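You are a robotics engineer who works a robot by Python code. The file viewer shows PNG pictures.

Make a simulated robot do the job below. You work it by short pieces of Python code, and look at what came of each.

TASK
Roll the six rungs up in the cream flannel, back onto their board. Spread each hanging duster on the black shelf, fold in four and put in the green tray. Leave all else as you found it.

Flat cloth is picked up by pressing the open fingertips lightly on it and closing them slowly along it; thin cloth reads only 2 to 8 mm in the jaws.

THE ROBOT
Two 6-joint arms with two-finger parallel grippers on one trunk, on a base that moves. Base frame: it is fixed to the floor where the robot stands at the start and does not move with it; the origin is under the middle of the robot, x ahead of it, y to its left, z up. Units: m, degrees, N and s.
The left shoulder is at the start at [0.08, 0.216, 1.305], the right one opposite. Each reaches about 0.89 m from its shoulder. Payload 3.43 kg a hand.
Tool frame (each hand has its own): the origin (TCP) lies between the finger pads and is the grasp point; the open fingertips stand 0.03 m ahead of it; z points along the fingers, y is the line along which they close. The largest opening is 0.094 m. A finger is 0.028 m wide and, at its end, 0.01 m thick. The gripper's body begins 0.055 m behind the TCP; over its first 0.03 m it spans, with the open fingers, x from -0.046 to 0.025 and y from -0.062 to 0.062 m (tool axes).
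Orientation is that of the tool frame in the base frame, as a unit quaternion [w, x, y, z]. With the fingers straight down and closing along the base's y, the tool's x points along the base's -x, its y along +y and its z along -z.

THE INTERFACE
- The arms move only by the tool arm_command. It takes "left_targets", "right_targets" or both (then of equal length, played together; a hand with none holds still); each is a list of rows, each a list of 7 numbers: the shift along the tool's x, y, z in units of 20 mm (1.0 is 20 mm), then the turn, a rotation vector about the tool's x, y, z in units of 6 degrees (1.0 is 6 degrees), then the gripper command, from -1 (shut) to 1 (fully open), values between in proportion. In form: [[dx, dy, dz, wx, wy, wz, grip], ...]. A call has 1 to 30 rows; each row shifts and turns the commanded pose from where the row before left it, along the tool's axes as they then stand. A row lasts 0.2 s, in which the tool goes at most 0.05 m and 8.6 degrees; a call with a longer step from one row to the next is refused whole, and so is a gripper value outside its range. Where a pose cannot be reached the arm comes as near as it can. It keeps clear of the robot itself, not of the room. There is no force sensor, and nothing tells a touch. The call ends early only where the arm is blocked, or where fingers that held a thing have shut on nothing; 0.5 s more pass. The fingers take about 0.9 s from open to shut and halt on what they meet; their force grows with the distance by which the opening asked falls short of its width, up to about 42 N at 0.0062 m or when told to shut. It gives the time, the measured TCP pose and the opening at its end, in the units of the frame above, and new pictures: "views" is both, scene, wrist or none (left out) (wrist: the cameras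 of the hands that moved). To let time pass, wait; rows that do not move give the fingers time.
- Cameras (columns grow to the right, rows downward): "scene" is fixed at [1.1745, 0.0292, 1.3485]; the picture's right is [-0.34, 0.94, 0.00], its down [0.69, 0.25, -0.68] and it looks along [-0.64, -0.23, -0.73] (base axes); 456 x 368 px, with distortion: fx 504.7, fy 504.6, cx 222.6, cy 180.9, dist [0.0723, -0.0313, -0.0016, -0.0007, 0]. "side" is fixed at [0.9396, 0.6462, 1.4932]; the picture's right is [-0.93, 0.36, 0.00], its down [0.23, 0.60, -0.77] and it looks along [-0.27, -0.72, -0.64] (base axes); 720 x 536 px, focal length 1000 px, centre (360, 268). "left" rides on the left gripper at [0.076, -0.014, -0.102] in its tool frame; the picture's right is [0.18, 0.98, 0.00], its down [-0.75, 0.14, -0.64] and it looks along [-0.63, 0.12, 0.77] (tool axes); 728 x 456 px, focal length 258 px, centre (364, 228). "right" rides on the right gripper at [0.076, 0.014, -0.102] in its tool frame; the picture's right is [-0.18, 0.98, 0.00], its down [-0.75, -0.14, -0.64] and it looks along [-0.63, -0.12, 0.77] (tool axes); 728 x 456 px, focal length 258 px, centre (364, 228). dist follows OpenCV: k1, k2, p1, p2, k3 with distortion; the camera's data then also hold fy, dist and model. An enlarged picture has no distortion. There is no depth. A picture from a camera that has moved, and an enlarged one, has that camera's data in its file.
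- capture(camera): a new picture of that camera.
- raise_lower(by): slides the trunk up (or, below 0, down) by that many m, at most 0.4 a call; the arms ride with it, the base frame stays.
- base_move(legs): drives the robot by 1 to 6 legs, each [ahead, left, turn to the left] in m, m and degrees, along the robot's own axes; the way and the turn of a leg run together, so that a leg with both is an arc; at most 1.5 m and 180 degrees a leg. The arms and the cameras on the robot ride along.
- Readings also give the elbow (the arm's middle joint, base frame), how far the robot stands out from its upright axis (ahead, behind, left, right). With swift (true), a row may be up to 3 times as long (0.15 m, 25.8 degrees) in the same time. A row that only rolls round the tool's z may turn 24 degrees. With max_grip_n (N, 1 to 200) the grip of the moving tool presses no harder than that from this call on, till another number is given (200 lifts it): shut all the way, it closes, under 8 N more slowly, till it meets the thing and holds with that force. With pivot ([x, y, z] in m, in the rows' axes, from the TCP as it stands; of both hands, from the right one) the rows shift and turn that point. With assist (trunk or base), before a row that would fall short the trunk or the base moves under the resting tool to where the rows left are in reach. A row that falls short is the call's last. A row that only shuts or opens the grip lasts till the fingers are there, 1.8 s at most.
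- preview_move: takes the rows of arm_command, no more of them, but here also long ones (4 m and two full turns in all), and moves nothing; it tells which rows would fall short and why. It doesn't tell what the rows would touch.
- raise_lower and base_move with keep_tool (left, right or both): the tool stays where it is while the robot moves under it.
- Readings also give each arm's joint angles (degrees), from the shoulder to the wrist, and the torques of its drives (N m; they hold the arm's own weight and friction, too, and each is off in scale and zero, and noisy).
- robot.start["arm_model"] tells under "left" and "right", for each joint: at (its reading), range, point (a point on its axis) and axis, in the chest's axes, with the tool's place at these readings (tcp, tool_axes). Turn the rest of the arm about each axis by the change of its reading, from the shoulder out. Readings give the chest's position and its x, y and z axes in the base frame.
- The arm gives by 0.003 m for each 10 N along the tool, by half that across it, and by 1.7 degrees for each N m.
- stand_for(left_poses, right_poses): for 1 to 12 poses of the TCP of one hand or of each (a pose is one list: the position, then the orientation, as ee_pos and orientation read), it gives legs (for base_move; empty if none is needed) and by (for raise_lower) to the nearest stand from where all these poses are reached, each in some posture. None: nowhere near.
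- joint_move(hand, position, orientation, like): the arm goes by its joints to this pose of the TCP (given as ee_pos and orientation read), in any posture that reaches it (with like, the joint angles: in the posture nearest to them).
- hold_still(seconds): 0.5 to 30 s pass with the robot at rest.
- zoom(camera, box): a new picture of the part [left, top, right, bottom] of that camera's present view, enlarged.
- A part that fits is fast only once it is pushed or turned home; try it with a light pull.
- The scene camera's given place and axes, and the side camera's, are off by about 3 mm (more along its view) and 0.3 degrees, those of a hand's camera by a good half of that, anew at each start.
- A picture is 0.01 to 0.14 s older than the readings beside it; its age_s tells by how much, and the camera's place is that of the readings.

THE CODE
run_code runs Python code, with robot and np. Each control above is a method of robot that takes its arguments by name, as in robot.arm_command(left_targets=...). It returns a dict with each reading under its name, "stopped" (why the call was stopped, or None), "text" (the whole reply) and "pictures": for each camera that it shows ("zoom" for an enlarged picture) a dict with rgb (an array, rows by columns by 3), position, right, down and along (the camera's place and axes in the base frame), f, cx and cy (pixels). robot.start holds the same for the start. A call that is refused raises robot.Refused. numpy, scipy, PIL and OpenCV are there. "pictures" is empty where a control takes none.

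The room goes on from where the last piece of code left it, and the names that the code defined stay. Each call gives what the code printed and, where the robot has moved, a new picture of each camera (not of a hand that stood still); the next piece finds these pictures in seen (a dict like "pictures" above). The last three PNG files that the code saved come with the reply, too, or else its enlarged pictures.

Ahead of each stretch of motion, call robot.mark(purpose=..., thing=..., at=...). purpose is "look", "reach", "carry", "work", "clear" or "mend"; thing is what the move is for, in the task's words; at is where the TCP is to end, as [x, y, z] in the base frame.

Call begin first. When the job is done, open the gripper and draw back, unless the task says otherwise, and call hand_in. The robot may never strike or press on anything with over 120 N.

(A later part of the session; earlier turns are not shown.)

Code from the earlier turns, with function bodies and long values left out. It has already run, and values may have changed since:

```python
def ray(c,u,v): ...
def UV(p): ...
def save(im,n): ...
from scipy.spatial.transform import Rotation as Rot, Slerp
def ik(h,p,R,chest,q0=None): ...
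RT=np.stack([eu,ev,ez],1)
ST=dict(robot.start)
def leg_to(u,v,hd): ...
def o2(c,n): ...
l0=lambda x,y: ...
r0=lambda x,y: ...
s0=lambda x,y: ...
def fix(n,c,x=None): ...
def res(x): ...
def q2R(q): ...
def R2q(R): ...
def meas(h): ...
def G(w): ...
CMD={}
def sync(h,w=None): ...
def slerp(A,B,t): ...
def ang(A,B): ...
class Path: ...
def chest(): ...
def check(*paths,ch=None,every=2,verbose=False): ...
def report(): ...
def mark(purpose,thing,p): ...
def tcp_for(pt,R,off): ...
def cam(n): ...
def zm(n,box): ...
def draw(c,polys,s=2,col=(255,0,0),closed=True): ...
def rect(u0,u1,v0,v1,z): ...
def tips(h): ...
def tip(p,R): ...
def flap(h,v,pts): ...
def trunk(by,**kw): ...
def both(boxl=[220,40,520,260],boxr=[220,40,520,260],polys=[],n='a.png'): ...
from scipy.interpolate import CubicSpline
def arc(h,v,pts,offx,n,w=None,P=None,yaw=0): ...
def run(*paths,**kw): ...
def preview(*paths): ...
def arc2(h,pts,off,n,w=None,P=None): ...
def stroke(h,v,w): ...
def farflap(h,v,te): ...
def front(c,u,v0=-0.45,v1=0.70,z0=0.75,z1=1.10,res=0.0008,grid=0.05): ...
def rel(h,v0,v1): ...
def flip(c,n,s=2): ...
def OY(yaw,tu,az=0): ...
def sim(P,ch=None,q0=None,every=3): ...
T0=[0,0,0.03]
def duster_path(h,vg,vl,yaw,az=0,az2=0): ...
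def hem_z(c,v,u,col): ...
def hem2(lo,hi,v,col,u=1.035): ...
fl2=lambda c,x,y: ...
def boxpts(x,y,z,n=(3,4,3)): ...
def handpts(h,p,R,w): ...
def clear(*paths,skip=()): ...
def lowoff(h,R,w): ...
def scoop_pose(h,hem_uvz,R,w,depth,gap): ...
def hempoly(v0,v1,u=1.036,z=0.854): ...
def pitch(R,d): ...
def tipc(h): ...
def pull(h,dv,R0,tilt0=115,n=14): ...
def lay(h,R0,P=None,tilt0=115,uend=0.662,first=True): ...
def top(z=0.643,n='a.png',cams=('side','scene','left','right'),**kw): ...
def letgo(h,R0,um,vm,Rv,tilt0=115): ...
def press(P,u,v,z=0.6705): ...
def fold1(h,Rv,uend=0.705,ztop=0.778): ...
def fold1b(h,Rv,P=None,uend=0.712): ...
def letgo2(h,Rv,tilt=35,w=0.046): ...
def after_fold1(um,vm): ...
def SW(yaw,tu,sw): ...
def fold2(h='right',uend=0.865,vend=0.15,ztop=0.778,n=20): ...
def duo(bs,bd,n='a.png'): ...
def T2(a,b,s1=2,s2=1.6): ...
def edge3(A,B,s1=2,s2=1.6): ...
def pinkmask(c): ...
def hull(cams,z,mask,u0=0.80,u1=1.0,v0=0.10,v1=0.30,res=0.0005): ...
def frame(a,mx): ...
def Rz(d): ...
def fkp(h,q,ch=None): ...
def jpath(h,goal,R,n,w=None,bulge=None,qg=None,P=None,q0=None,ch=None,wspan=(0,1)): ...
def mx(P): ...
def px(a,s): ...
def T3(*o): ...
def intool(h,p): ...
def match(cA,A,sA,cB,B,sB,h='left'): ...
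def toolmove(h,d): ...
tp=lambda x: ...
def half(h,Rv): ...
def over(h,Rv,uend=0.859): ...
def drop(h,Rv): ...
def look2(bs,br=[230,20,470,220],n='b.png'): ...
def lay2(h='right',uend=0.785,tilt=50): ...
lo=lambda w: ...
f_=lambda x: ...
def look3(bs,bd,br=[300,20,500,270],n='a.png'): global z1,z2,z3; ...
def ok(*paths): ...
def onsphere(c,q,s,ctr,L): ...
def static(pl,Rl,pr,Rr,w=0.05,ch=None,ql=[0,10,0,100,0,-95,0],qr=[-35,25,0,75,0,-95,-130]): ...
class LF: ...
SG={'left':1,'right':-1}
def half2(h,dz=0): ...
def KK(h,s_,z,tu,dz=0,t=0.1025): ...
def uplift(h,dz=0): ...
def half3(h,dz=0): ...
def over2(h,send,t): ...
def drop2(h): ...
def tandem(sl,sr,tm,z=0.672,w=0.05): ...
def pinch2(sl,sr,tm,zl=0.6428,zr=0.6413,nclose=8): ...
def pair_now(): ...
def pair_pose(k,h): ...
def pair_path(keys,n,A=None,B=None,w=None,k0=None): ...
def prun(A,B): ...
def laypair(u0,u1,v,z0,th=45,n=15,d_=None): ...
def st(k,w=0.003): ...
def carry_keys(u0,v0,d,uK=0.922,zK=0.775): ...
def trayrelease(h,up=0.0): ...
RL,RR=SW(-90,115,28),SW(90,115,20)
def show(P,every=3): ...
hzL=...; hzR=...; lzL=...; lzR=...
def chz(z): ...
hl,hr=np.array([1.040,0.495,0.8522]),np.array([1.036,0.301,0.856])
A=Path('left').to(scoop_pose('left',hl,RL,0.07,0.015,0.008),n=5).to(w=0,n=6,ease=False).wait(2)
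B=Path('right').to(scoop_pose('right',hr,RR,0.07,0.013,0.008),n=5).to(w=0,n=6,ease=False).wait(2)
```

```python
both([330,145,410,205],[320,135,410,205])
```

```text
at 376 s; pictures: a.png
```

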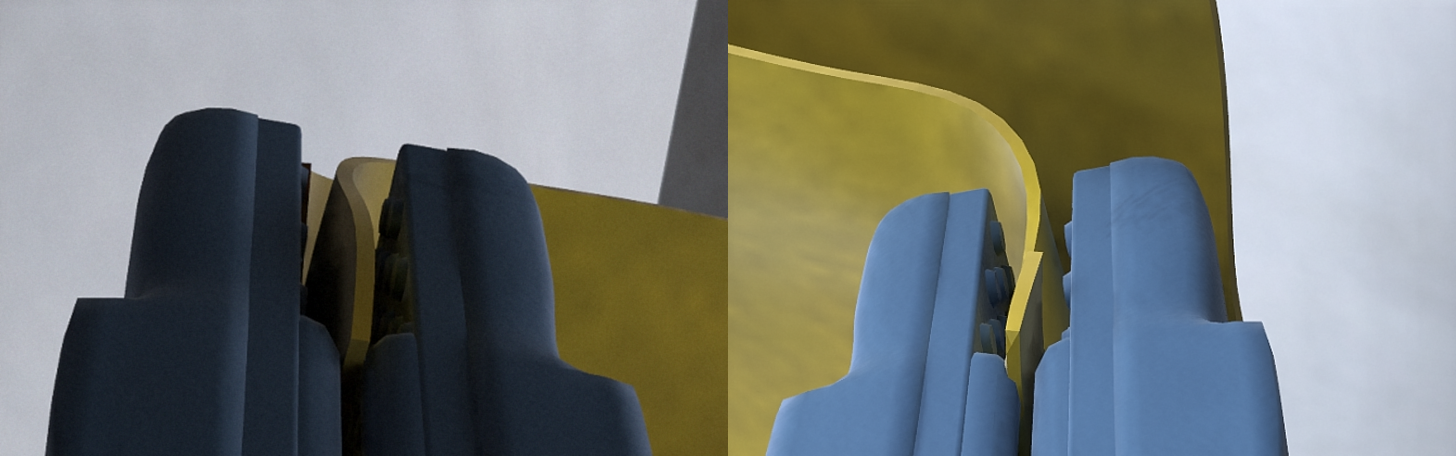

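```python
A=Path('left').to(w=0.07,n=4,ease=False).wait(2);B=Path('right').to(w=0.07,n=4,ease=False).wait(2)
mark('mend','yellow duster, hem doubled in the jaws',A.last[0]);run(A,B)
both([260,90,480,260],[260,70,480,250])
```

```text
left [1.0184 0.4884 0.8706] err [ 1.8  0.5 -0.5] ang 0.5 w 0.0699 q [   8.   29.    0.   60. -149.  -27.   69.] tq [0.05, 18.11, 0.4, 8.51, -0.36, -1.04, -0.19]
right [1.0121 0.2935 0.8736] err [ 2.  -1.7 -0.1] ang 0.2 w 0.0697 q [ -35.   50.    0.   22. -153.  -46.   53.] tq [-0.71, 16.33, -1.37, 9.86, -0.15, -1.05, 0.12]
t 383.7 chest [0.2965 0.0306 1.1364] stopped None
at 384 s; pictures: scene, right, left, side, a.png
```

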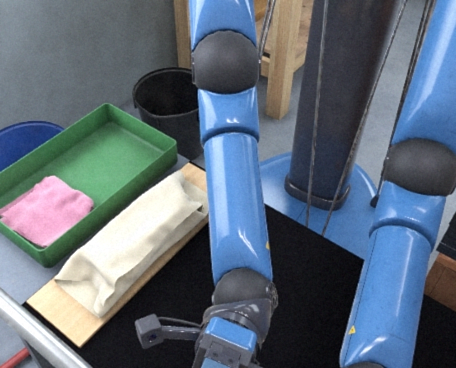

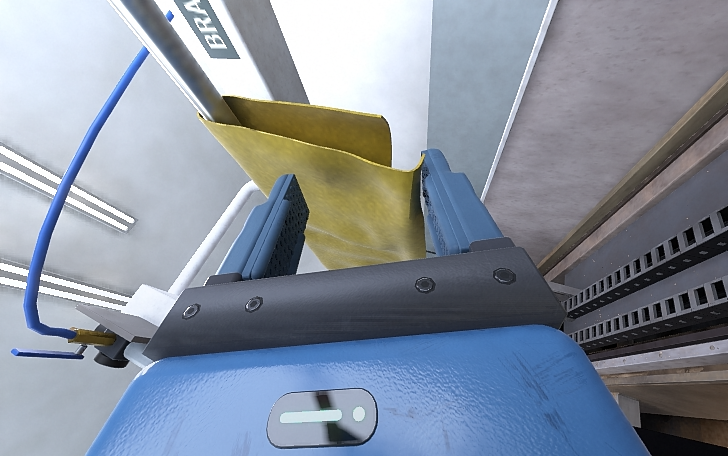

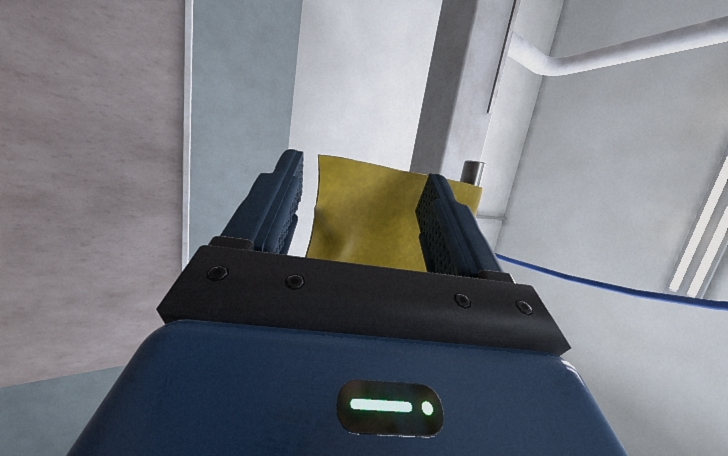

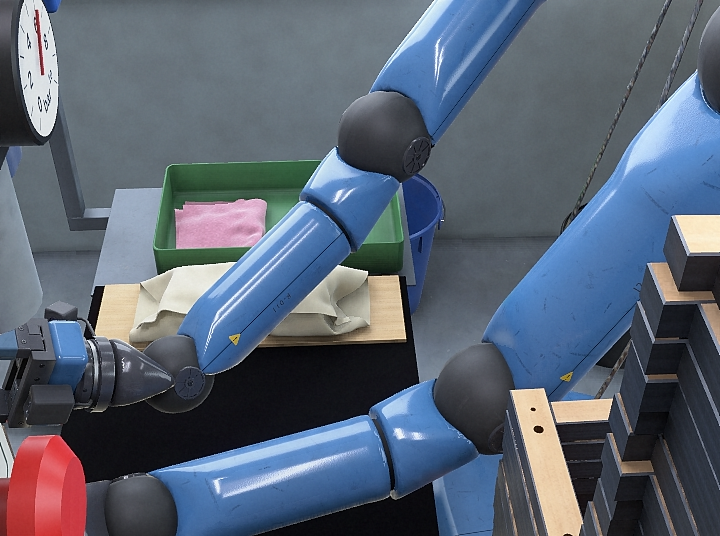

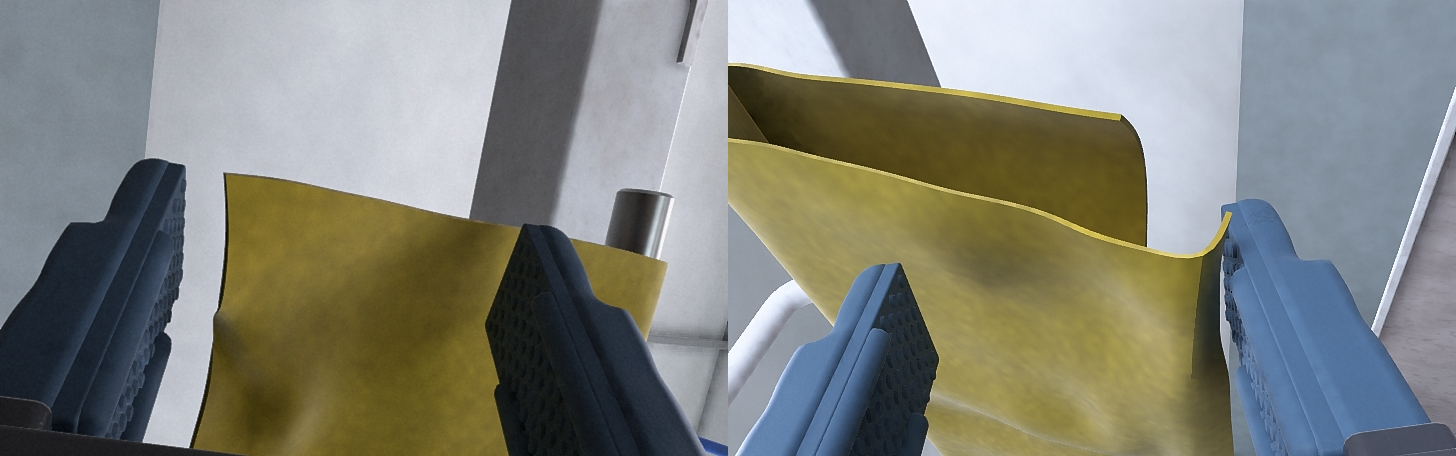

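```python
zL,zR=zm('left',[260,90,480,260]),zm('right',[260,70,480,250])
def onv(c,x,y,v_):
    o,d_=ray(c,x,y);o,d_=UV(o),UV(d_);return (o+d_*(v_-o[1])/d_[1]).round(4)
for nm,(x,y) in dict(tip=(1228,212),bend=(1192,257),mid=(1030,208),back=(1121,118)).items():
    print(nm,[onv(zR,x-728,y,v_) for v_ in (0.275,0.279,0.283)])
print('left corner',[onv(zL,225,174,v_) for v_ in (0.513,0.517,0.521)])
for h in ('left','right'):
    p,R=meas(h);o=lowoff(h,R,0.07)
    print(h,[UV(p+R@(np.array(o)+[x,0,0])).round(4) for x in (-0.014,0,0.014)])
save(np.hstack([zL['rgb'],zR['rgb']]),'a.png')
```

```text
tip [array([1.0392, 0.275 , 0.8517]), array([1.0431, 0.279 , 0.8527]), array([1.047 , 0.283 , 0.8536])]
bend [array([1.0279, 0.275 , 0.8549]), array([1.0312, 0.279 , 0.856 ]), array([1.0346, 0.283 , 0.8571])]
mid [array([1.0331, 0.275 , 0.8881]), array([1.0367, 0.279 , 0.8907]), array([1.0404, 0.283 , 0.8934])]
back [array([1.0603, 0.275 , 0.8792]), array([1.0652, 0.279 , 0.8814]), array([1.0701, 0.283 , 0.8836])]
left corner [array([0.9991, 0.513 , 0.836 ]), array([1.1017, 0.517 , 0.8729]), array([1.2043, 0.521 , 0.9098])]
left [array([1.0631, 0.4899, 0.8528]), array([1.0573, 0.5023, 0.85  ]), array([1.0514, 0.5147, 0.8473])]
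right [array([1.0481, 0.3168, 0.8517]), array([1.0524, 0.3036, 0.8537]), array([1.0567, 0.2904, 0.8557])]
at 384 s; pictures: a.png
```

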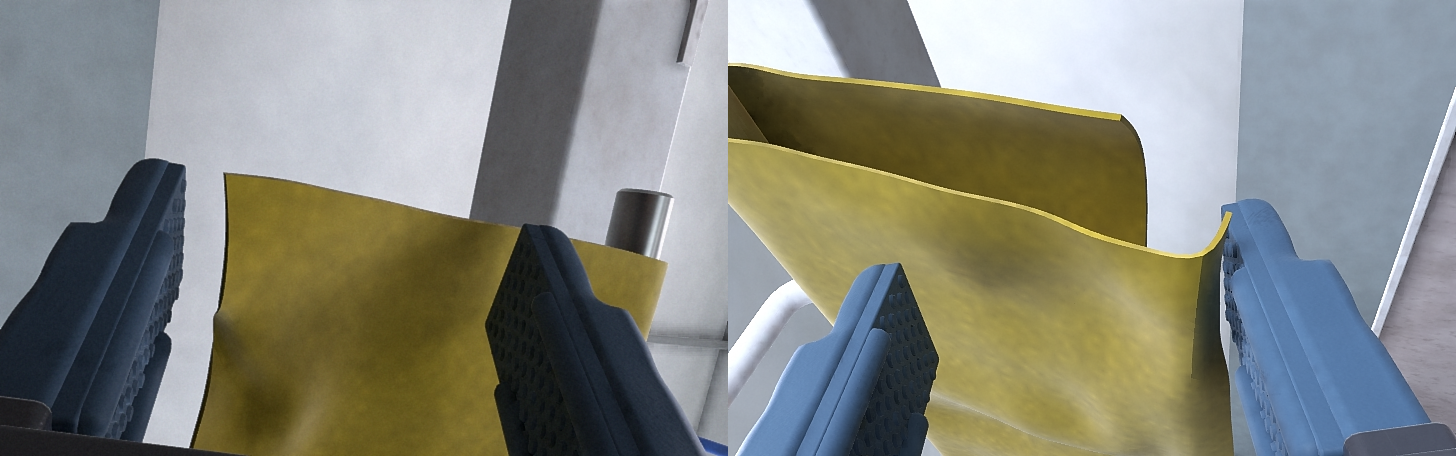

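```python
hr=np.array([1.034,0.301,0.841]);hl=np.array([1.040,0.495,0.851])
A=Path('left').to(scoop_pose('left',hl,RL,0.07,0.020,0.005),n=4).wait(2)
B=Path('right').to(scoop_pose('right',hr,RR,0.07,0.022,0.005),n=4).wait(2)
check(A,B)
if ok(A,B):
    mark('mend','yellow duster, front corners',A.last[0]);run(A,B)
    zL,zR=zm('left',[260,90,480,260]),zm('right',[260,70,480,250]);save(np.hstack([zL['rgb'],zR['rgb']]),'a.png')
```

```text
2 right [1.012 0.297 0.869] [ -35.   53.    0.   13. -155.  -51.   56.] 1.7
4 right [1.015 0.298 0.865] [ -35.   53.    0.   13. -155.  -50.   56.] 5.1
6 right [1.015 0.298 0.865] [ -35.   53.    0.   13. -155.  -50.   56.] 5.1
rows 6 ik err {'left': np.float64(0.0), 'right': np.float64(5.1)} arm gap 0.151 stack 0.071 end q {'left': [8.0, 29.0, 0.0, 61.0, -148.0, -27.0, 67.0], 'right': [-35.0, 53.0, 0.0, 13.0, -155.0, -50.0, 56.0]}
NOT OK right hand would fall short: row 3 (row 3: the arm is stretched; short by 0.005 m and 0.0 degrees; the last pose is in reach with the trunk moved by -0.15 m; with assist the robot looks for a place from which the rows are in reach) [(np.float64(0.001), np.float64(0.0)), (np.float64(0.003), np.float64(0.0))]
at 384 s; pictures: scene, side
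```

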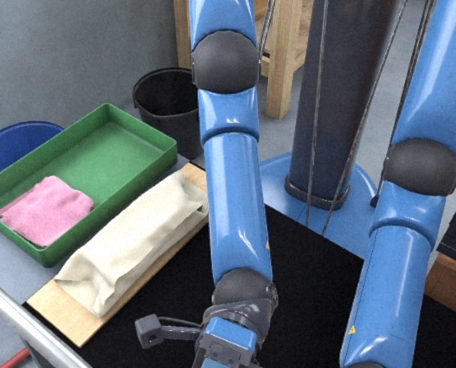

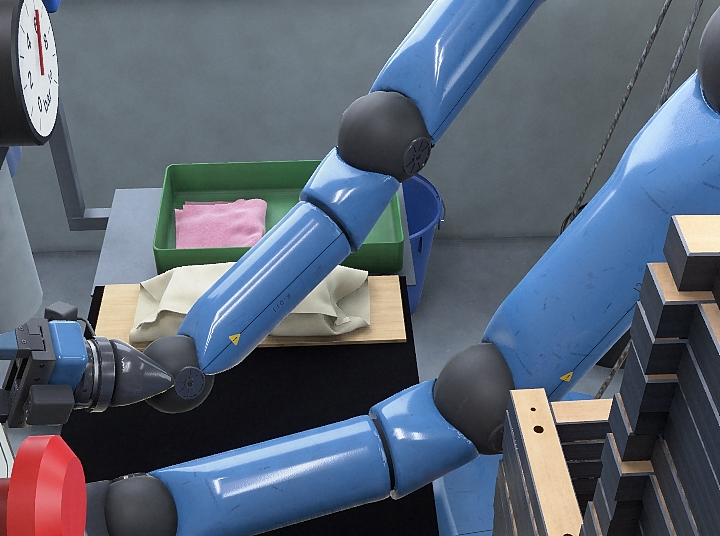

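```python
gl=scoop_pose('left',hl,RL,0.07,0.020,0.005);gr=scoop_pose('right',hr,RR,0.07,0.022,0.005)
for dz in (-0.02,-0.025,-0.03): print(dz,ik('right',RT@gr,RR,chz(1.1364+dz),ST['right_joint angles'])[:2])
mark('mend','yellow duster, front corners',gr);trunk(-0.025,keep_tool='left')
zL,zR=zm('left',[260,90,480,260]),zm('right',[260,70,480,250]);save(np.hstack([zL['rgb'],zR['rgb']]),'a.png')
```

```text
-0.02 (array([ -35.3994,   49.6751,    0.    ,   23.6313, -152.6971,  -44.8887,   52.3372]), np.float64(5.602530838040385e-10))
-0.025 (array([ -35.3993,   48.349 ,    0.    ,   27.2596, -151.5781,  -42.8532,   50.7851]), np.float64(0.0011011054119347084))
-0.03 (array([ -35.3993,   47.3815,    0.    ,   30.1272, -150.558 ,  -41.1904,   49.4122]), np.float64(6.088095512204225e-12))
left [1.0186 0.4885 0.8715] err [2.  0.5 0.4] ang 0.5 w 0.0699 q [   8.   28.    0.   66. -143.  -23.   62.] tq [-0.12, 18.0, 0.04, 8.28, -0.47, -1.02, -0.07]
right [1.0124 0.2934 0.8491] err [ 2.3 -1.8 -0.1] ang 0.3 w 0.0697 q [ -35.   50.    0.   21. -154.  -47.   54.] tq [-0.73, 16.65, -1.48, 9.69, -0.21, -1.13, 0.12]
t 384.8 chest [0.2964 0.0306 1.1119] stopped None
at 385 s; pictures: scene, right, side, a.png
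```

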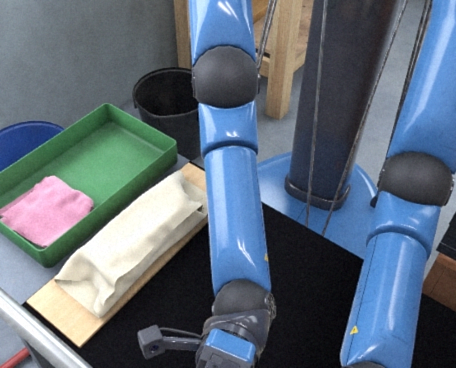

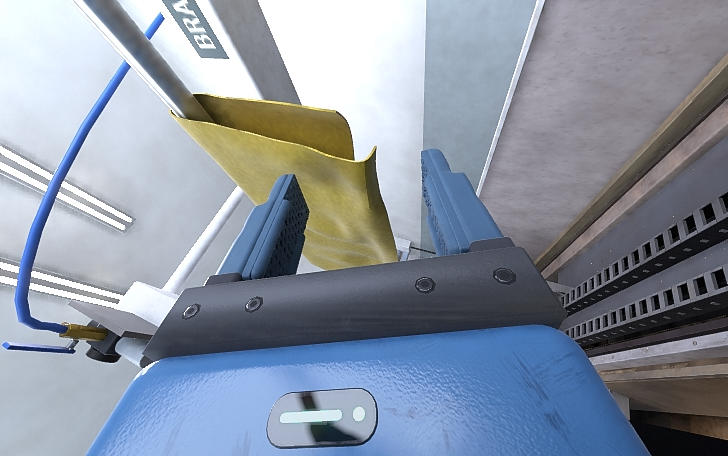

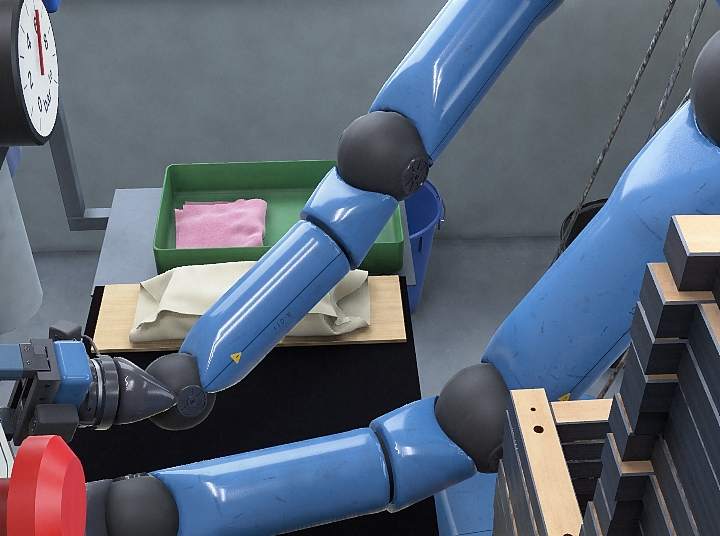

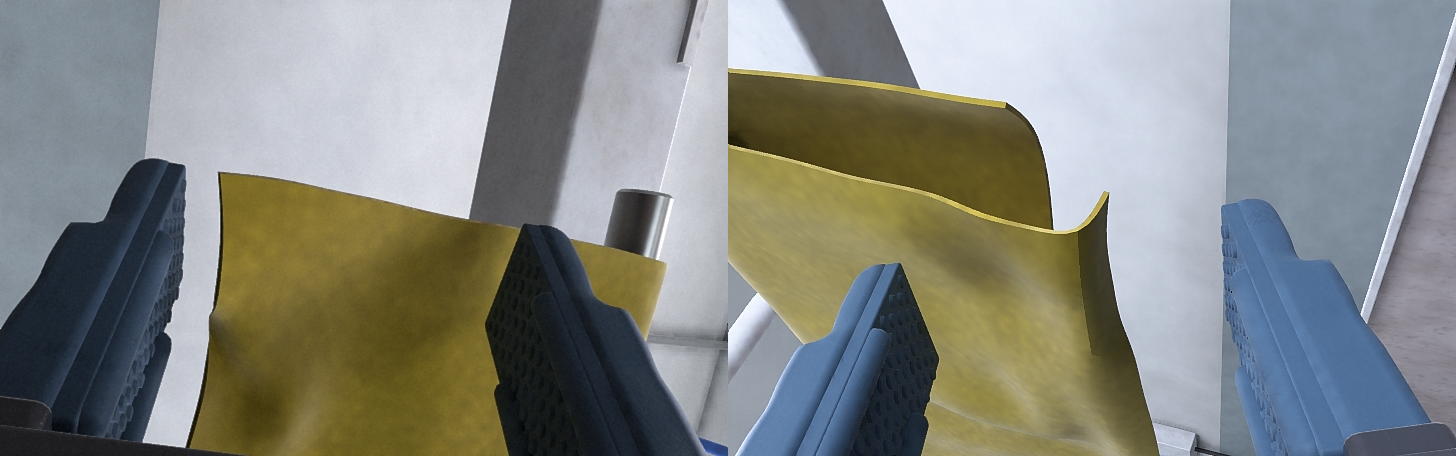

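```python
SWV={'left':(-90,28),'right':(90,20)}
def sweep_pose(h,hem0,D,th,slack,tilt,w=0.07,top=0.977):
    r=top-hem0[2]-slack;a=np.radians(th);c=np.array([hem0[0]-r*np.sin(a),hem0[1],top-r*np.cos(a)]);R=SW(SWV[h][0],tilt,SWV[h][1])
    return scoop_pose(h,c,R,w,D,0.001),R,w
HEM={'left':(np.array([1.040,0.495,0.851]),0.024),'right':(np.array([1.040,0.301,0.851]),0.026)}
def sweep(h,steps,P=None):
    P=P or Path(h)
    for s_ in steps: P.add(*sweep_pose(h,*HEM[h],*s_))
    return P
out=[]
for h in ('left','right'):
    p,R,w=sweep_pose(h,*HEM[h],0,-0.004,115);P=Path(h).to(p,R,n=3)
    out.append(sweep(h,[(0,0.002,115),(3,0.005,116),(8,0.006,117),(13,0.007,118),(17,0.007,119)],P))
A,B=out;check(A,B);clear(A,B)
if ok(A,B):
    mark('mend','yellow duster, front corners',A.last[0]);run(A,B)
    zL,zR=zm('left',[260,90,480,260]),zm('right',[260,70,480,250]);save(np.hstack([zL['rgb'],zR['rgb']]),'a.png')
```

```text
rows 8 ik err {'left': np.float64(0.0), 'right': np.float64(0.0)} arm gap 0.148 stack 0.067 end q {'left': [9.0, 23.0, 0.0, 75.0, -142.0, -22.0, 63.0], 'right': [-37.0, 41.0, 0.0, 44.0, -148.0, -38.0, 43.0]}
near: {'left finger rail': (0.028, 5), 'left finger dusters': (0.0, 0), 'left body dusters': (0.025, 3), 'right finger rail': (0.027, 5), 'right finger dusters': (0.0, 0)}
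left [0.9856 0.4923 0.89  ] err [ 1.5  0.1 -0.4] ang 0.4 w 0.0699 q [  10.   24.    0.   75. -144.  -22.   64.] tq [-0.24, 17.35, 0.15, 8.28, -0.44, -1.02, -0.08]
right [0.9873 0.2971 0.8908] err [ 1.9 -2.5 -0.3] ang 0.4 w 0.0697 q [ -37.   41.    0.   45. -148.  -38.   43.] tq [-1.03, 15.77, -1.22, 10.5, -0.23, -0.95, 0.14]
t 386.8 chest [0.2964 0.0306 1.1119] stopped None
at 387 s; pictures: scene, right, left, side, a.png
```

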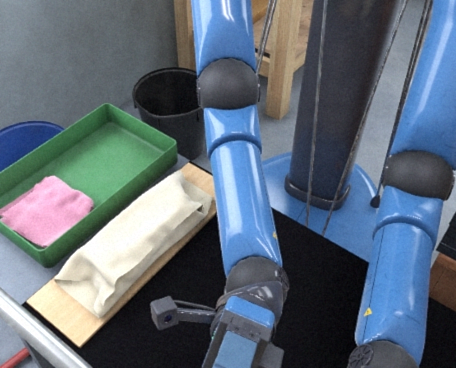

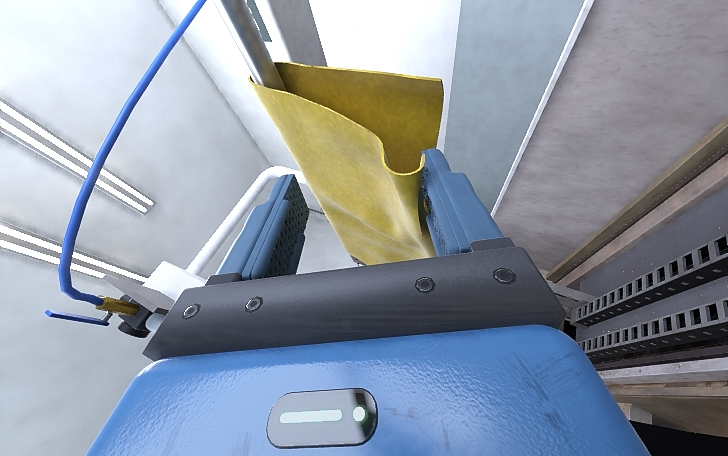

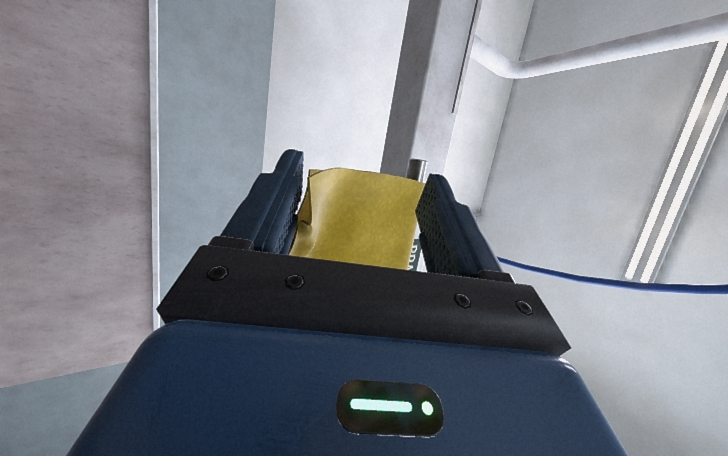

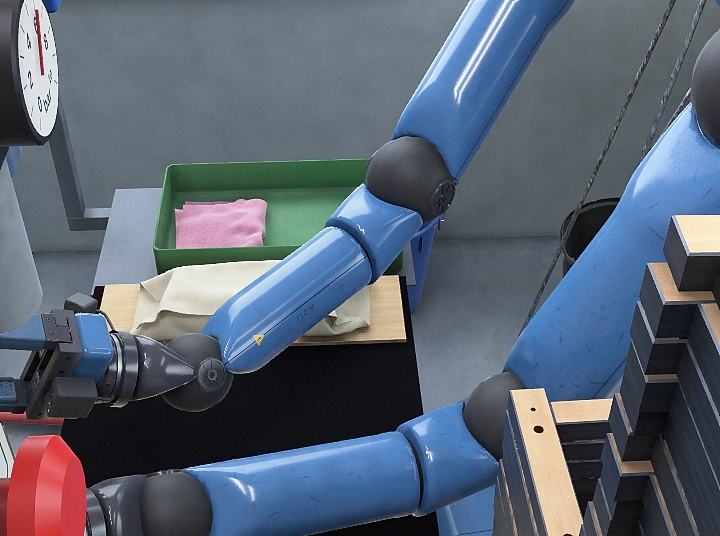

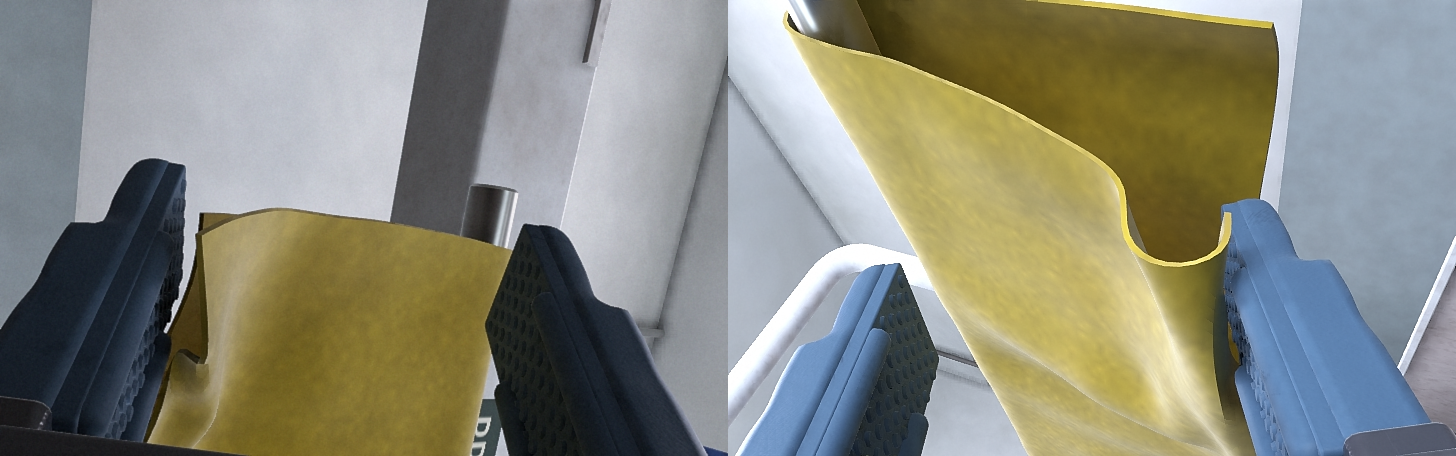

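```python
E=np.array([onv(zR,x-728,y,0.279) for x,y in [(1228,212),(1225,245),(1200,260),(1170,264),(1140,252),(1126,225),(1120,185),(1060,135),(930,65),(830,44),(790,25)]]);print(E,np.linalg.norm(np.diff(E,axis=0),axis=1).cumsum())
for h in ('left','right'):
    p,R=meas(h);o=lowoff(h,R,0.07);print(h,[UV(p+R@(np.array(o)+[x,0,0])).round(4) for x in (-0.014,0,0.014)])
print([intool('right',e) for e in E[:6]])
both([280,140,360,250],[380,130,460,240])
```

```text
[[1.0163 0.279  0.8704]
 [1.0089 0.279  0.8684]
 [1.0045 0.279  0.8713]
 [1.0023 0.279  0.8759]
 [1.0034 0.279  0.8819]
 [1.0086 0.279  0.8868]
 [1.0178 0.279  0.892 ]
 [1.0281 0.279  0.9099]
 [1.0437 0.279  0.9524]
 [1.0465 0.279  0.9857]
 [1.052  0.279  1.004 ]] [0.0077 0.0129 0.018  0.0241 0.0313 0.0418 0.0625 0.1078 0.1412 0.1603]
left [array([1.0314, 0.4937, 0.8752]), array([1.0257, 0.5061, 0.8721]), array([1.02  , 0.5185, 0.8689])]
right [array([1.0247, 0.3205, 0.8714]), array([1.0289, 0.3073, 0.8737]), array([1.033 , 0.2941, 0.8759])]
[array([22.4, 31.8,  8.6]), array([19.8, 30. ,  1.6]), array([19. , 25.4, -0.8]), array([19.1, 20.3, -0.5]), array([20.4, 15.5,  3.1]), array([22.7, 13.7,  9.6])]
at 387 s; pictures: a.png
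```

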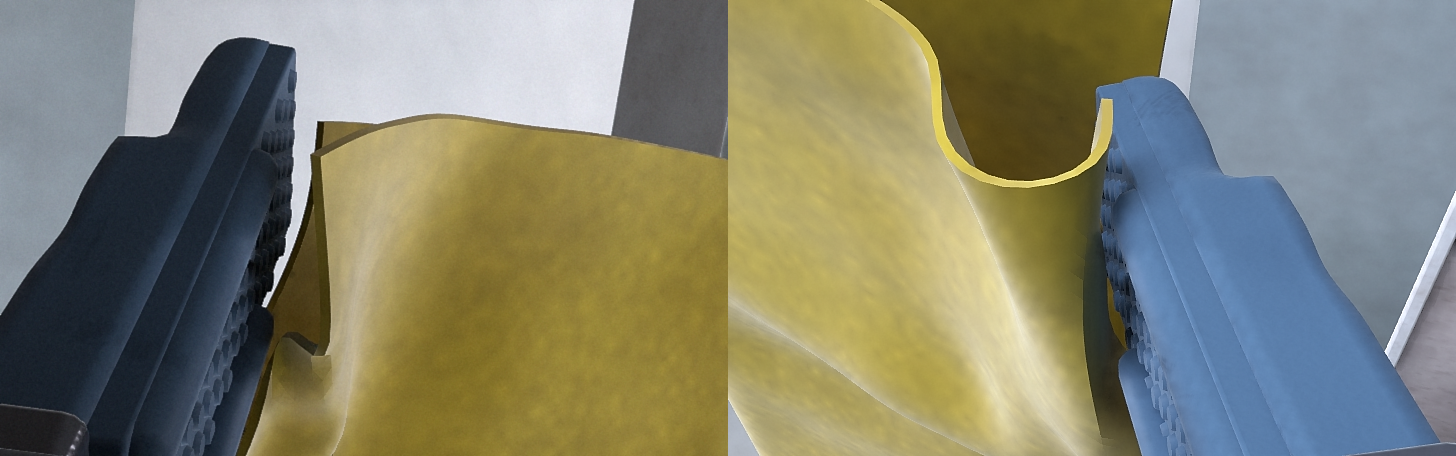

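```python
A=sweep('left',[(21,0.007,120.5),(26,0.007,122),(31,0.007,124),(35,0.007,125.5),(38,0.007,127)]);B=sweep('right',[(21,0.005,120.5),(26,0.003,122),(31,0.001,124),(35,0.0,125.5),(38,0.0,127)])
check(A,B);clear(A,B)
if ok(A,B):
    mark('mend','yellow duster, front corners',A.last[0]);run(A,B)
    both([260,90,480,260],[300,90,480,250])
```

```text
rows 5 ik err {'left': np.float64(0.0), 'right': np.float64(0.0)} arm gap 0.151 stack 0.063 end q {'left': [10.0, 19.0, 0.0, 81.0, -149.0, -27.0, 72.0], 'right': [-39.0, 35.0, 0.0, 52.0, -153.0, -42.0, 42.0]}
near: {'left finger dusters': (0.0, 0), 'right finger dusters': (0.0, 0)}
left [0.9438 0.4924 0.9067] err [ 1.8  0.2 -0.5] ang 0.3 w 0.0699 q [  10.   19.    0.   81. -149.  -27.   72.] tq [0.01, 16.07, -0.26, 8.11, -0.36, -1.0, -0.13]
right [0.9405 0.2976 0.9014] err [ 1.5 -2.  -1.2] ang 0.4 w 0.0697 q [ -39.   35.    0.   52. -152.  -43.   42.] tq [-0.84, 14.79, -1.29, 10.55, -0.27, -1.0, 0.15]
t 388.3 chest [0.2965 0.0306 1.1119] stopped None
at 389 s; pictures: scene, right, left, side, a.png
```

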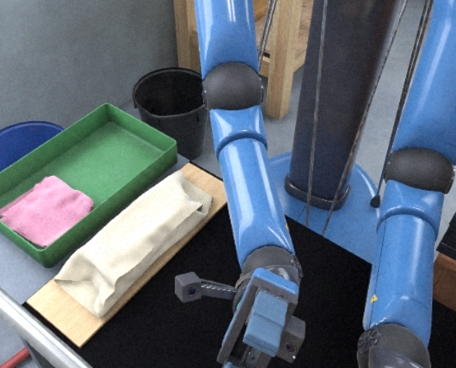

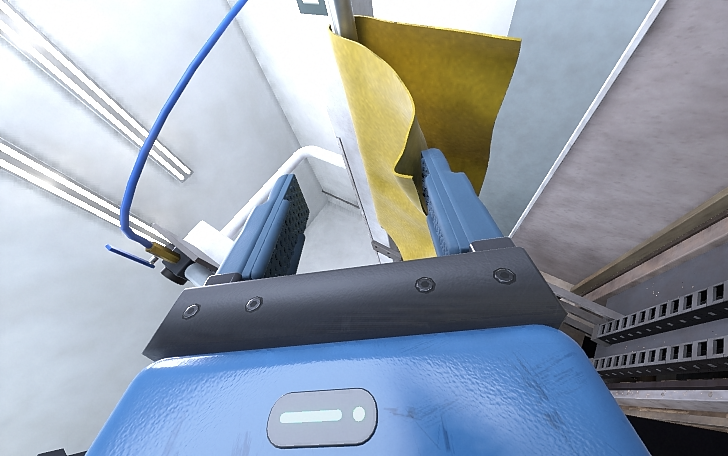

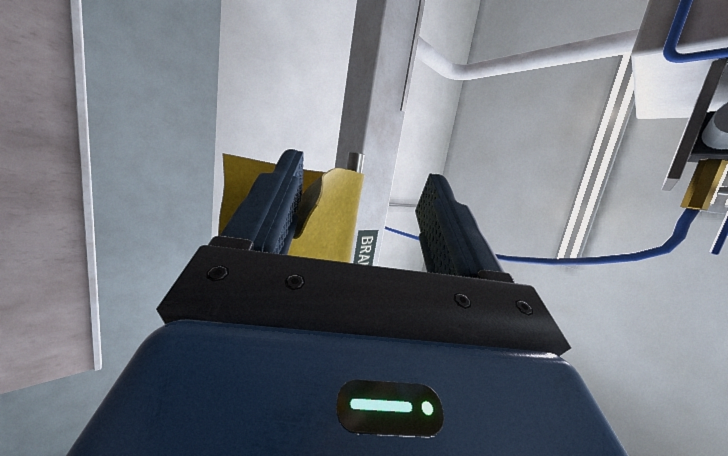

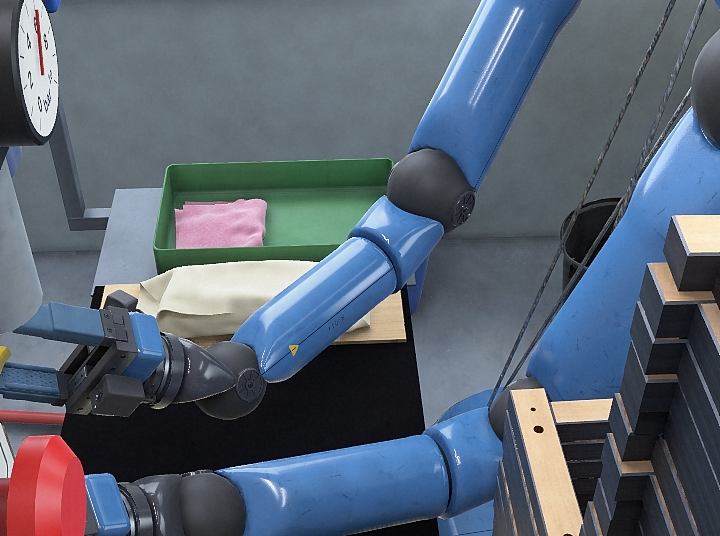

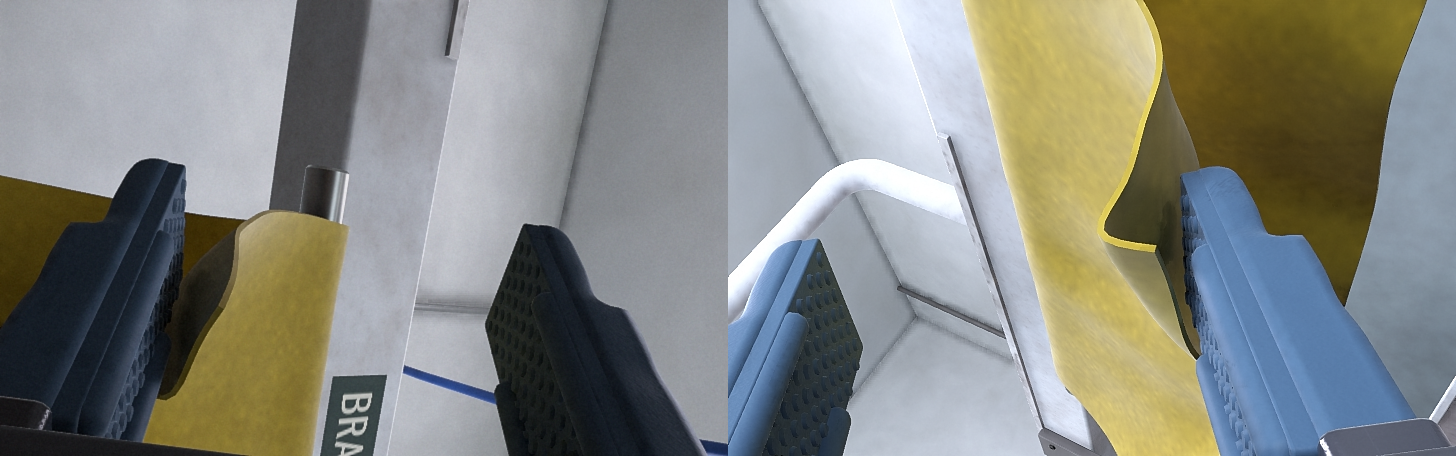

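```python
out=[]
for h in ('left','right'):
    p,R,w=CMD[h];n_=RT.T@R[:,1]*np.sign(R[2,1]);a_=RT.T@R[:,2]
    P=Path(h).to(p-0.008*n_-0.003*a_,w=0,n=8,ease=False).wait(2);out.append(P)
A,B=out
if ok(A,B):
    mark('reach','yellow duster, front corners',A.last[0]);run(A,B)
    both([310,125,420,215],[310,115,420,215])
```

```text
left [0.947  0.491  0.8991] err [ 2.3  0.2 -0.1] ang 0.3 w 0.006 q [  10.   19.    0.   79. -149.  -28.   73.] tq [-0.23, 15.68, 0.08, 8.38, -0.35, -0.9, -0.11]
right [0.9438 0.2964 0.8937] err [ 2.3 -2.2 -0.8] ang 0.5 w 0.0056 q [ -39.   36.    0.   49. -154.  -44.   44.] tq [-0.99, 14.04, -1.1, 11.21, -0.11, -0.83, 0.05]
t 392.2 chest [0.2964 0.0307 1.1119] stopped None
at 393 s; pictures: scene, right, left, side, a.png
```

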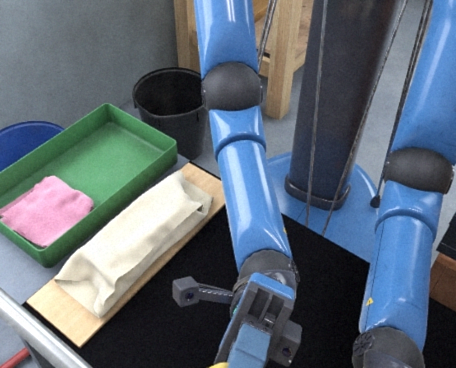

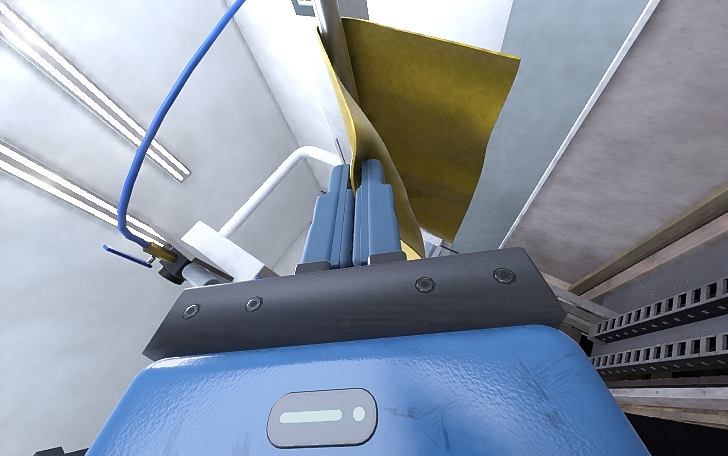

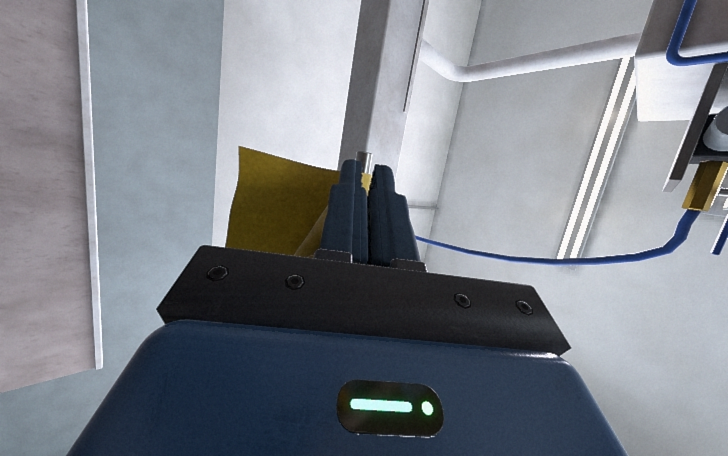

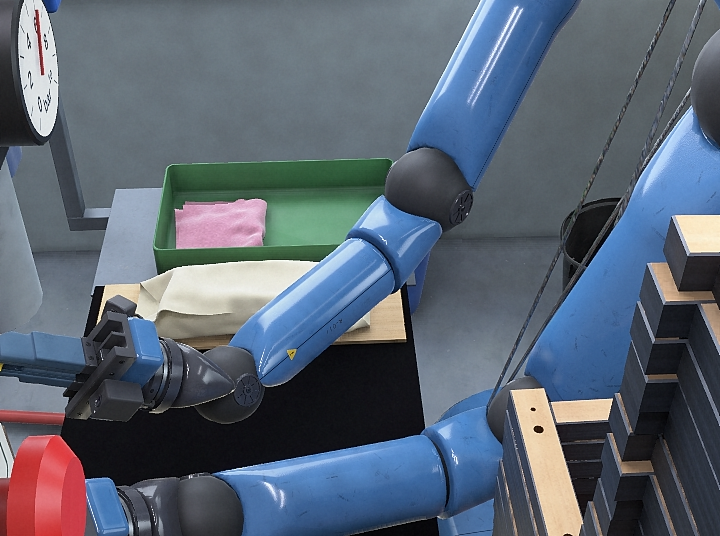

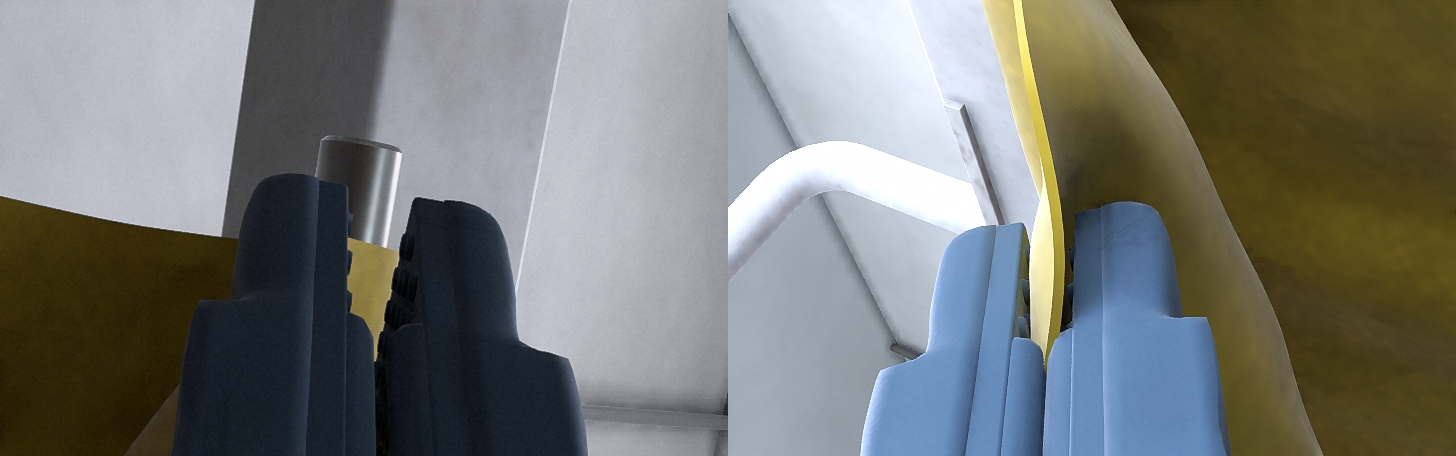

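```python
TW={}
def two_now(rot,tilt):
    l,r=tipc('left'),tipc('right');TW['k']=np.array([*(0.5*(l+r)),rot,tilt,np.linalg.norm((l-r)[:2])]);TW['skew']=(l-r)-Rz_uv(rot)@np.array([0,TW['k'][5],0]);return TW['k']
def Rz_uv(a): return Rot.from_euler('z',a,degrees=True).as_matrix()
def two_pose(k,h):
    u,v,z,rot,tilt,d=k[:6];return np.array([u,v,z])+SG[h]*0.5*d*Rz_uv(rot)@np.array([0,1,0]),Rz_uv(rot)@SW(SWV[h][0],tilt,SWV[h][1])
def two_path(keys,n,k0=None,A=None,B=None,w=None):
    from scipy.interpolate import PchipInterpolator as PI
    K=np.array([TW['k'] if k0 is None else k0]+list(keys),float);s=np.r_[0,np.cumsum(np.linalg.norm(np.diff(K[:,:3],axis=0),axis=1)+0.002*np.hypot(np.diff(K[:,3]),np.diff(K[:,4])))]
    cs=CubicSpline(s,K[:,:3],bc_type='natural') if len(K)>2 else PI(s,K[:,:3]);pi=PI(s,K[:,3:]);A=A or Path('left');B=B or Path('right')
    off={P.h:tp(P.last)-two_pose(K[0],P.h)[0] for P in (A,B)}
    for i in range(1,n+1):
        t=i/n;t=min(0.5*t+0.5*(3*t*t-2*t**3),1);k=np.r_[cs(t*s[-1]),pi(t*s[-1])]
        for P in (A,B): p,R=two_pose(k,P.h);P.add(tcp_for(p+off[P.h]*(1-t),R,T0),R,w)
    A.key=K[-1];return A,B
def trun(A,B):
    if ok(A,B):
        r=run(A,B);TW['k']=A.key;return r
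    return False
k=two_now(0,127);print(k,tipc('left'),tipc('right'));d=0.195
Y=LF((0.835,0.195),-11)
def YK(s_,z,tilt,F=None,d_=None): F=F or Y;return (*F.p(s_,0,z),F.rot,tilt,d_ or d)
A,B=two_path([(0.905,0.388,0.915,0,102,d),(0.848,0.335,0.918,-2,80,d),(0.84,0.26,0.92,-6,72,d),(0.885,0.198,0.92,-10,70,d),YK(0.11,0.915,70)],24)
sim(A);sim(B);check(A,B);clear(A,B);print(mx(A),mx(B),ok(A,B))
A2,B2=two_path([YK(0.05,0.872,65),YK(-0.035,0.78,50),YK(-0.12,0.688,35),YK(-0.178,0.661,27)],20,k0=A.key,A=Path('left',A.last),B=Path('right',B.last))
sim(A2,q0=[0,10,0,100,-60,-40,-40],every=5);sim(B2,q0=[-35,20,0,80,-40,-30,-50],every=5);clear(A2,B2)
```

```text
[  0.965    0.4069   0.9133   0.     127.       0.196 ] [0.9659 0.5049 0.9152] [0.964  0.3089 0.9115]
   0 [0.945 0.491 0.899] [  10.   19.    0.   79. -150.  -28.   73.] 0.0 elbow [0.49 0.3  0.78]
   3 [0.921 0.485 0.903] [  11.   13.    0.   93. -126.  -15.   45.] 0.0 elbow [0.46 0.29 0.77]
   6 [0.889 0.475 0.909] [ 12.   7.   0. 108. -39. -16. -47.] 0.0 elbow [0.43 0.28 0.76]
   9 [0.852 0.455 0.917] [ 11.   4.   0. 123. -16. -36. -77.] 0.0 elbow [0.41 0.27 0.75]
   12 [0.824 0.416 0.924] [  7.   3.   0. 133. -15. -57. -85.] 0.0 elbow [0.4  0.27 0.75]
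   15 [0.82  0.358 0.928] [ -2.   5.   0. 137. -20. -69. -86.] 0.0 elbow [0.42 0.26 0.75]
   18 [0.851 0.304 0.93 ] [-11.  10.   0. 133. -24. -73. -84.] 0.0 elbow [0.45 0.25 0.76]
   21 [0.897 0.274 0.928] [-14.  15.   0. 124. -26. -71. -82.] 0.0 elbow [0.48 0.24 0.77]
   24 [0.934 0.261 0.924] [-15.  20.   0. 116. -27. -68. -80.] 0.0 elbow [0.5  0.23 0.78]
left max step [ 3.  2.  0.  5. 36.  8. 37.] err 0.0 J5 -150.0 -14.0 J7 -86.0 73.0
   0 [0.942 0.299 0.895] [ -39.   36.    0.   49. -154.  -44.   44.] 0.0 elbow [0.57 0.   0.84]
   3 [0.918 0.294 0.899] [ -42.   29.    0.   68. -130.  -32.   23.] 0.0 elbow [ 0.54 -0.02  0.81]
   6 [0.885 0.284 0.906] [-45.  23.   0.  85. -88. -31. -17.] 0.0 elbow [ 0.51 -0.03  0.79]
   9 [0.848 0.264 0.914] [-48.  19.   0. 101. -57. -45. -44.] 0.0 elbow [ 0.49 -0.05  0.78]
   12 [0.814 0.225 0.922] [-50.  17.   0. 115. -44. -62. -55.] 0.0 elbow [ 0.48 -0.06  0.78]
   15 [0.8   0.168 0.927] [-47.  13.   0. 126. -39. -74. -59.] 0.0 elbow [ 0.47 -0.08  0.77]
   18 [0.82  0.115 0.93 ] [-40.  12.   0. 130. -34. -77. -62.] 0.0 elbow [ 0.48 -0.09  0.77]
   21 [0.86  0.086 0.928] [-33.  14.   0. 128. -29. -75. -64.] 0.0 elbow [ 0.5  -0.1   0.77]
   24 [0.896 0.073 0.925] [-28.  16.   0. 123. -25. -72. -66.] 0.0 elbow [ 0.51 -0.1   0.77]
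right max step [ 3.  3.  0.  6. 15.  6. 14.] err 0.0 J5 -154.0 -25.0 J7 -66.0 44.0
rows 24 ik err {'left': np.float64(0.0), 'right': np.float64(0.0)} arm gap 0.15 stack 0.057 end q {'left': [-15.0, 20.0, 0.0, 116.0, -27.0, -68.0, -80.0], 'right': [-28.0, 16.0, 0.0, 123.0, -25.0, -72.0, -66.0]}
near: {}
(np.float64(0.021), np.float64(4.8)) (np.float64(0.02), np.float64(4.8)) True
   0 [0.945 0.491 0.899] [  10.   19.    0.   79. -150.  -28.   73.] 0.0 elbow [0.49 0.3  0.78]
   5 [0.872 0.461 0.877] [  20.   12.    0.  119. -164.   65.   67.] 26.3 elbow [0.45 0.31 0.77]
   10 [0.8   0.405 0.798] [  20.   -2.    0.  128. -164.   70.   61.] 46.6 elbow [0.37 0.27 0.75]
   15 [0.729 0.349 0.717] [  18.  -16.    0.  130. -164.   68.   56.] 70.2 elbow [0.29 0.23 0.75]
   20 [0.664 0.313 0.685] [  19.  -27.    0.  135. -164.   69.   52.] 85.9 elbow [0.23 0.2  0.77]
left max step [10.  4.  0. 30. 14. 89.  4.] err 85.9 J5 -164.0 -150.0 J7 52.0 73.0
   0 [0.942 0.299 0.895] [ -39.   36.    0.   49. -154.  -44.   44.] 0.0 elbow [0.57 0.   0.84]
   5 [0.862 0.27  0.875] [-49.  29.   0.  95. -42. -72. -43.] 0.0 elbow [ 0.52 -0.    0.81]
   10 [0.78  0.215 0.798] [-51.  15.   0. 110. -34. -82. -39.] 0.0 elbow [ 0.47 -0.06  0.77]
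   15 [0.699 0.16  0.717] [-52.   0.   0. 119. -24. -85. -32.] 0.0 elbow [ 0.42 -0.14  0.75]
   20 [0.627 0.126 0.686] [-56. -10.   0. 126. -18. -89. -25.] 0.0 elbow [ 0.39 -0.19  0.75]
right max step [  7.   3.   0.  32. 109.  20.  86.] err 0.0 J5 -154.0 -18.0 J7 -43.0 44.0
near: {'left finger shelf': (0.01, 20), 'left cam stack': (0.024, 20), 'right finger shelf': (0.011, 20)}
at 397 s; pictures: scene, side
```

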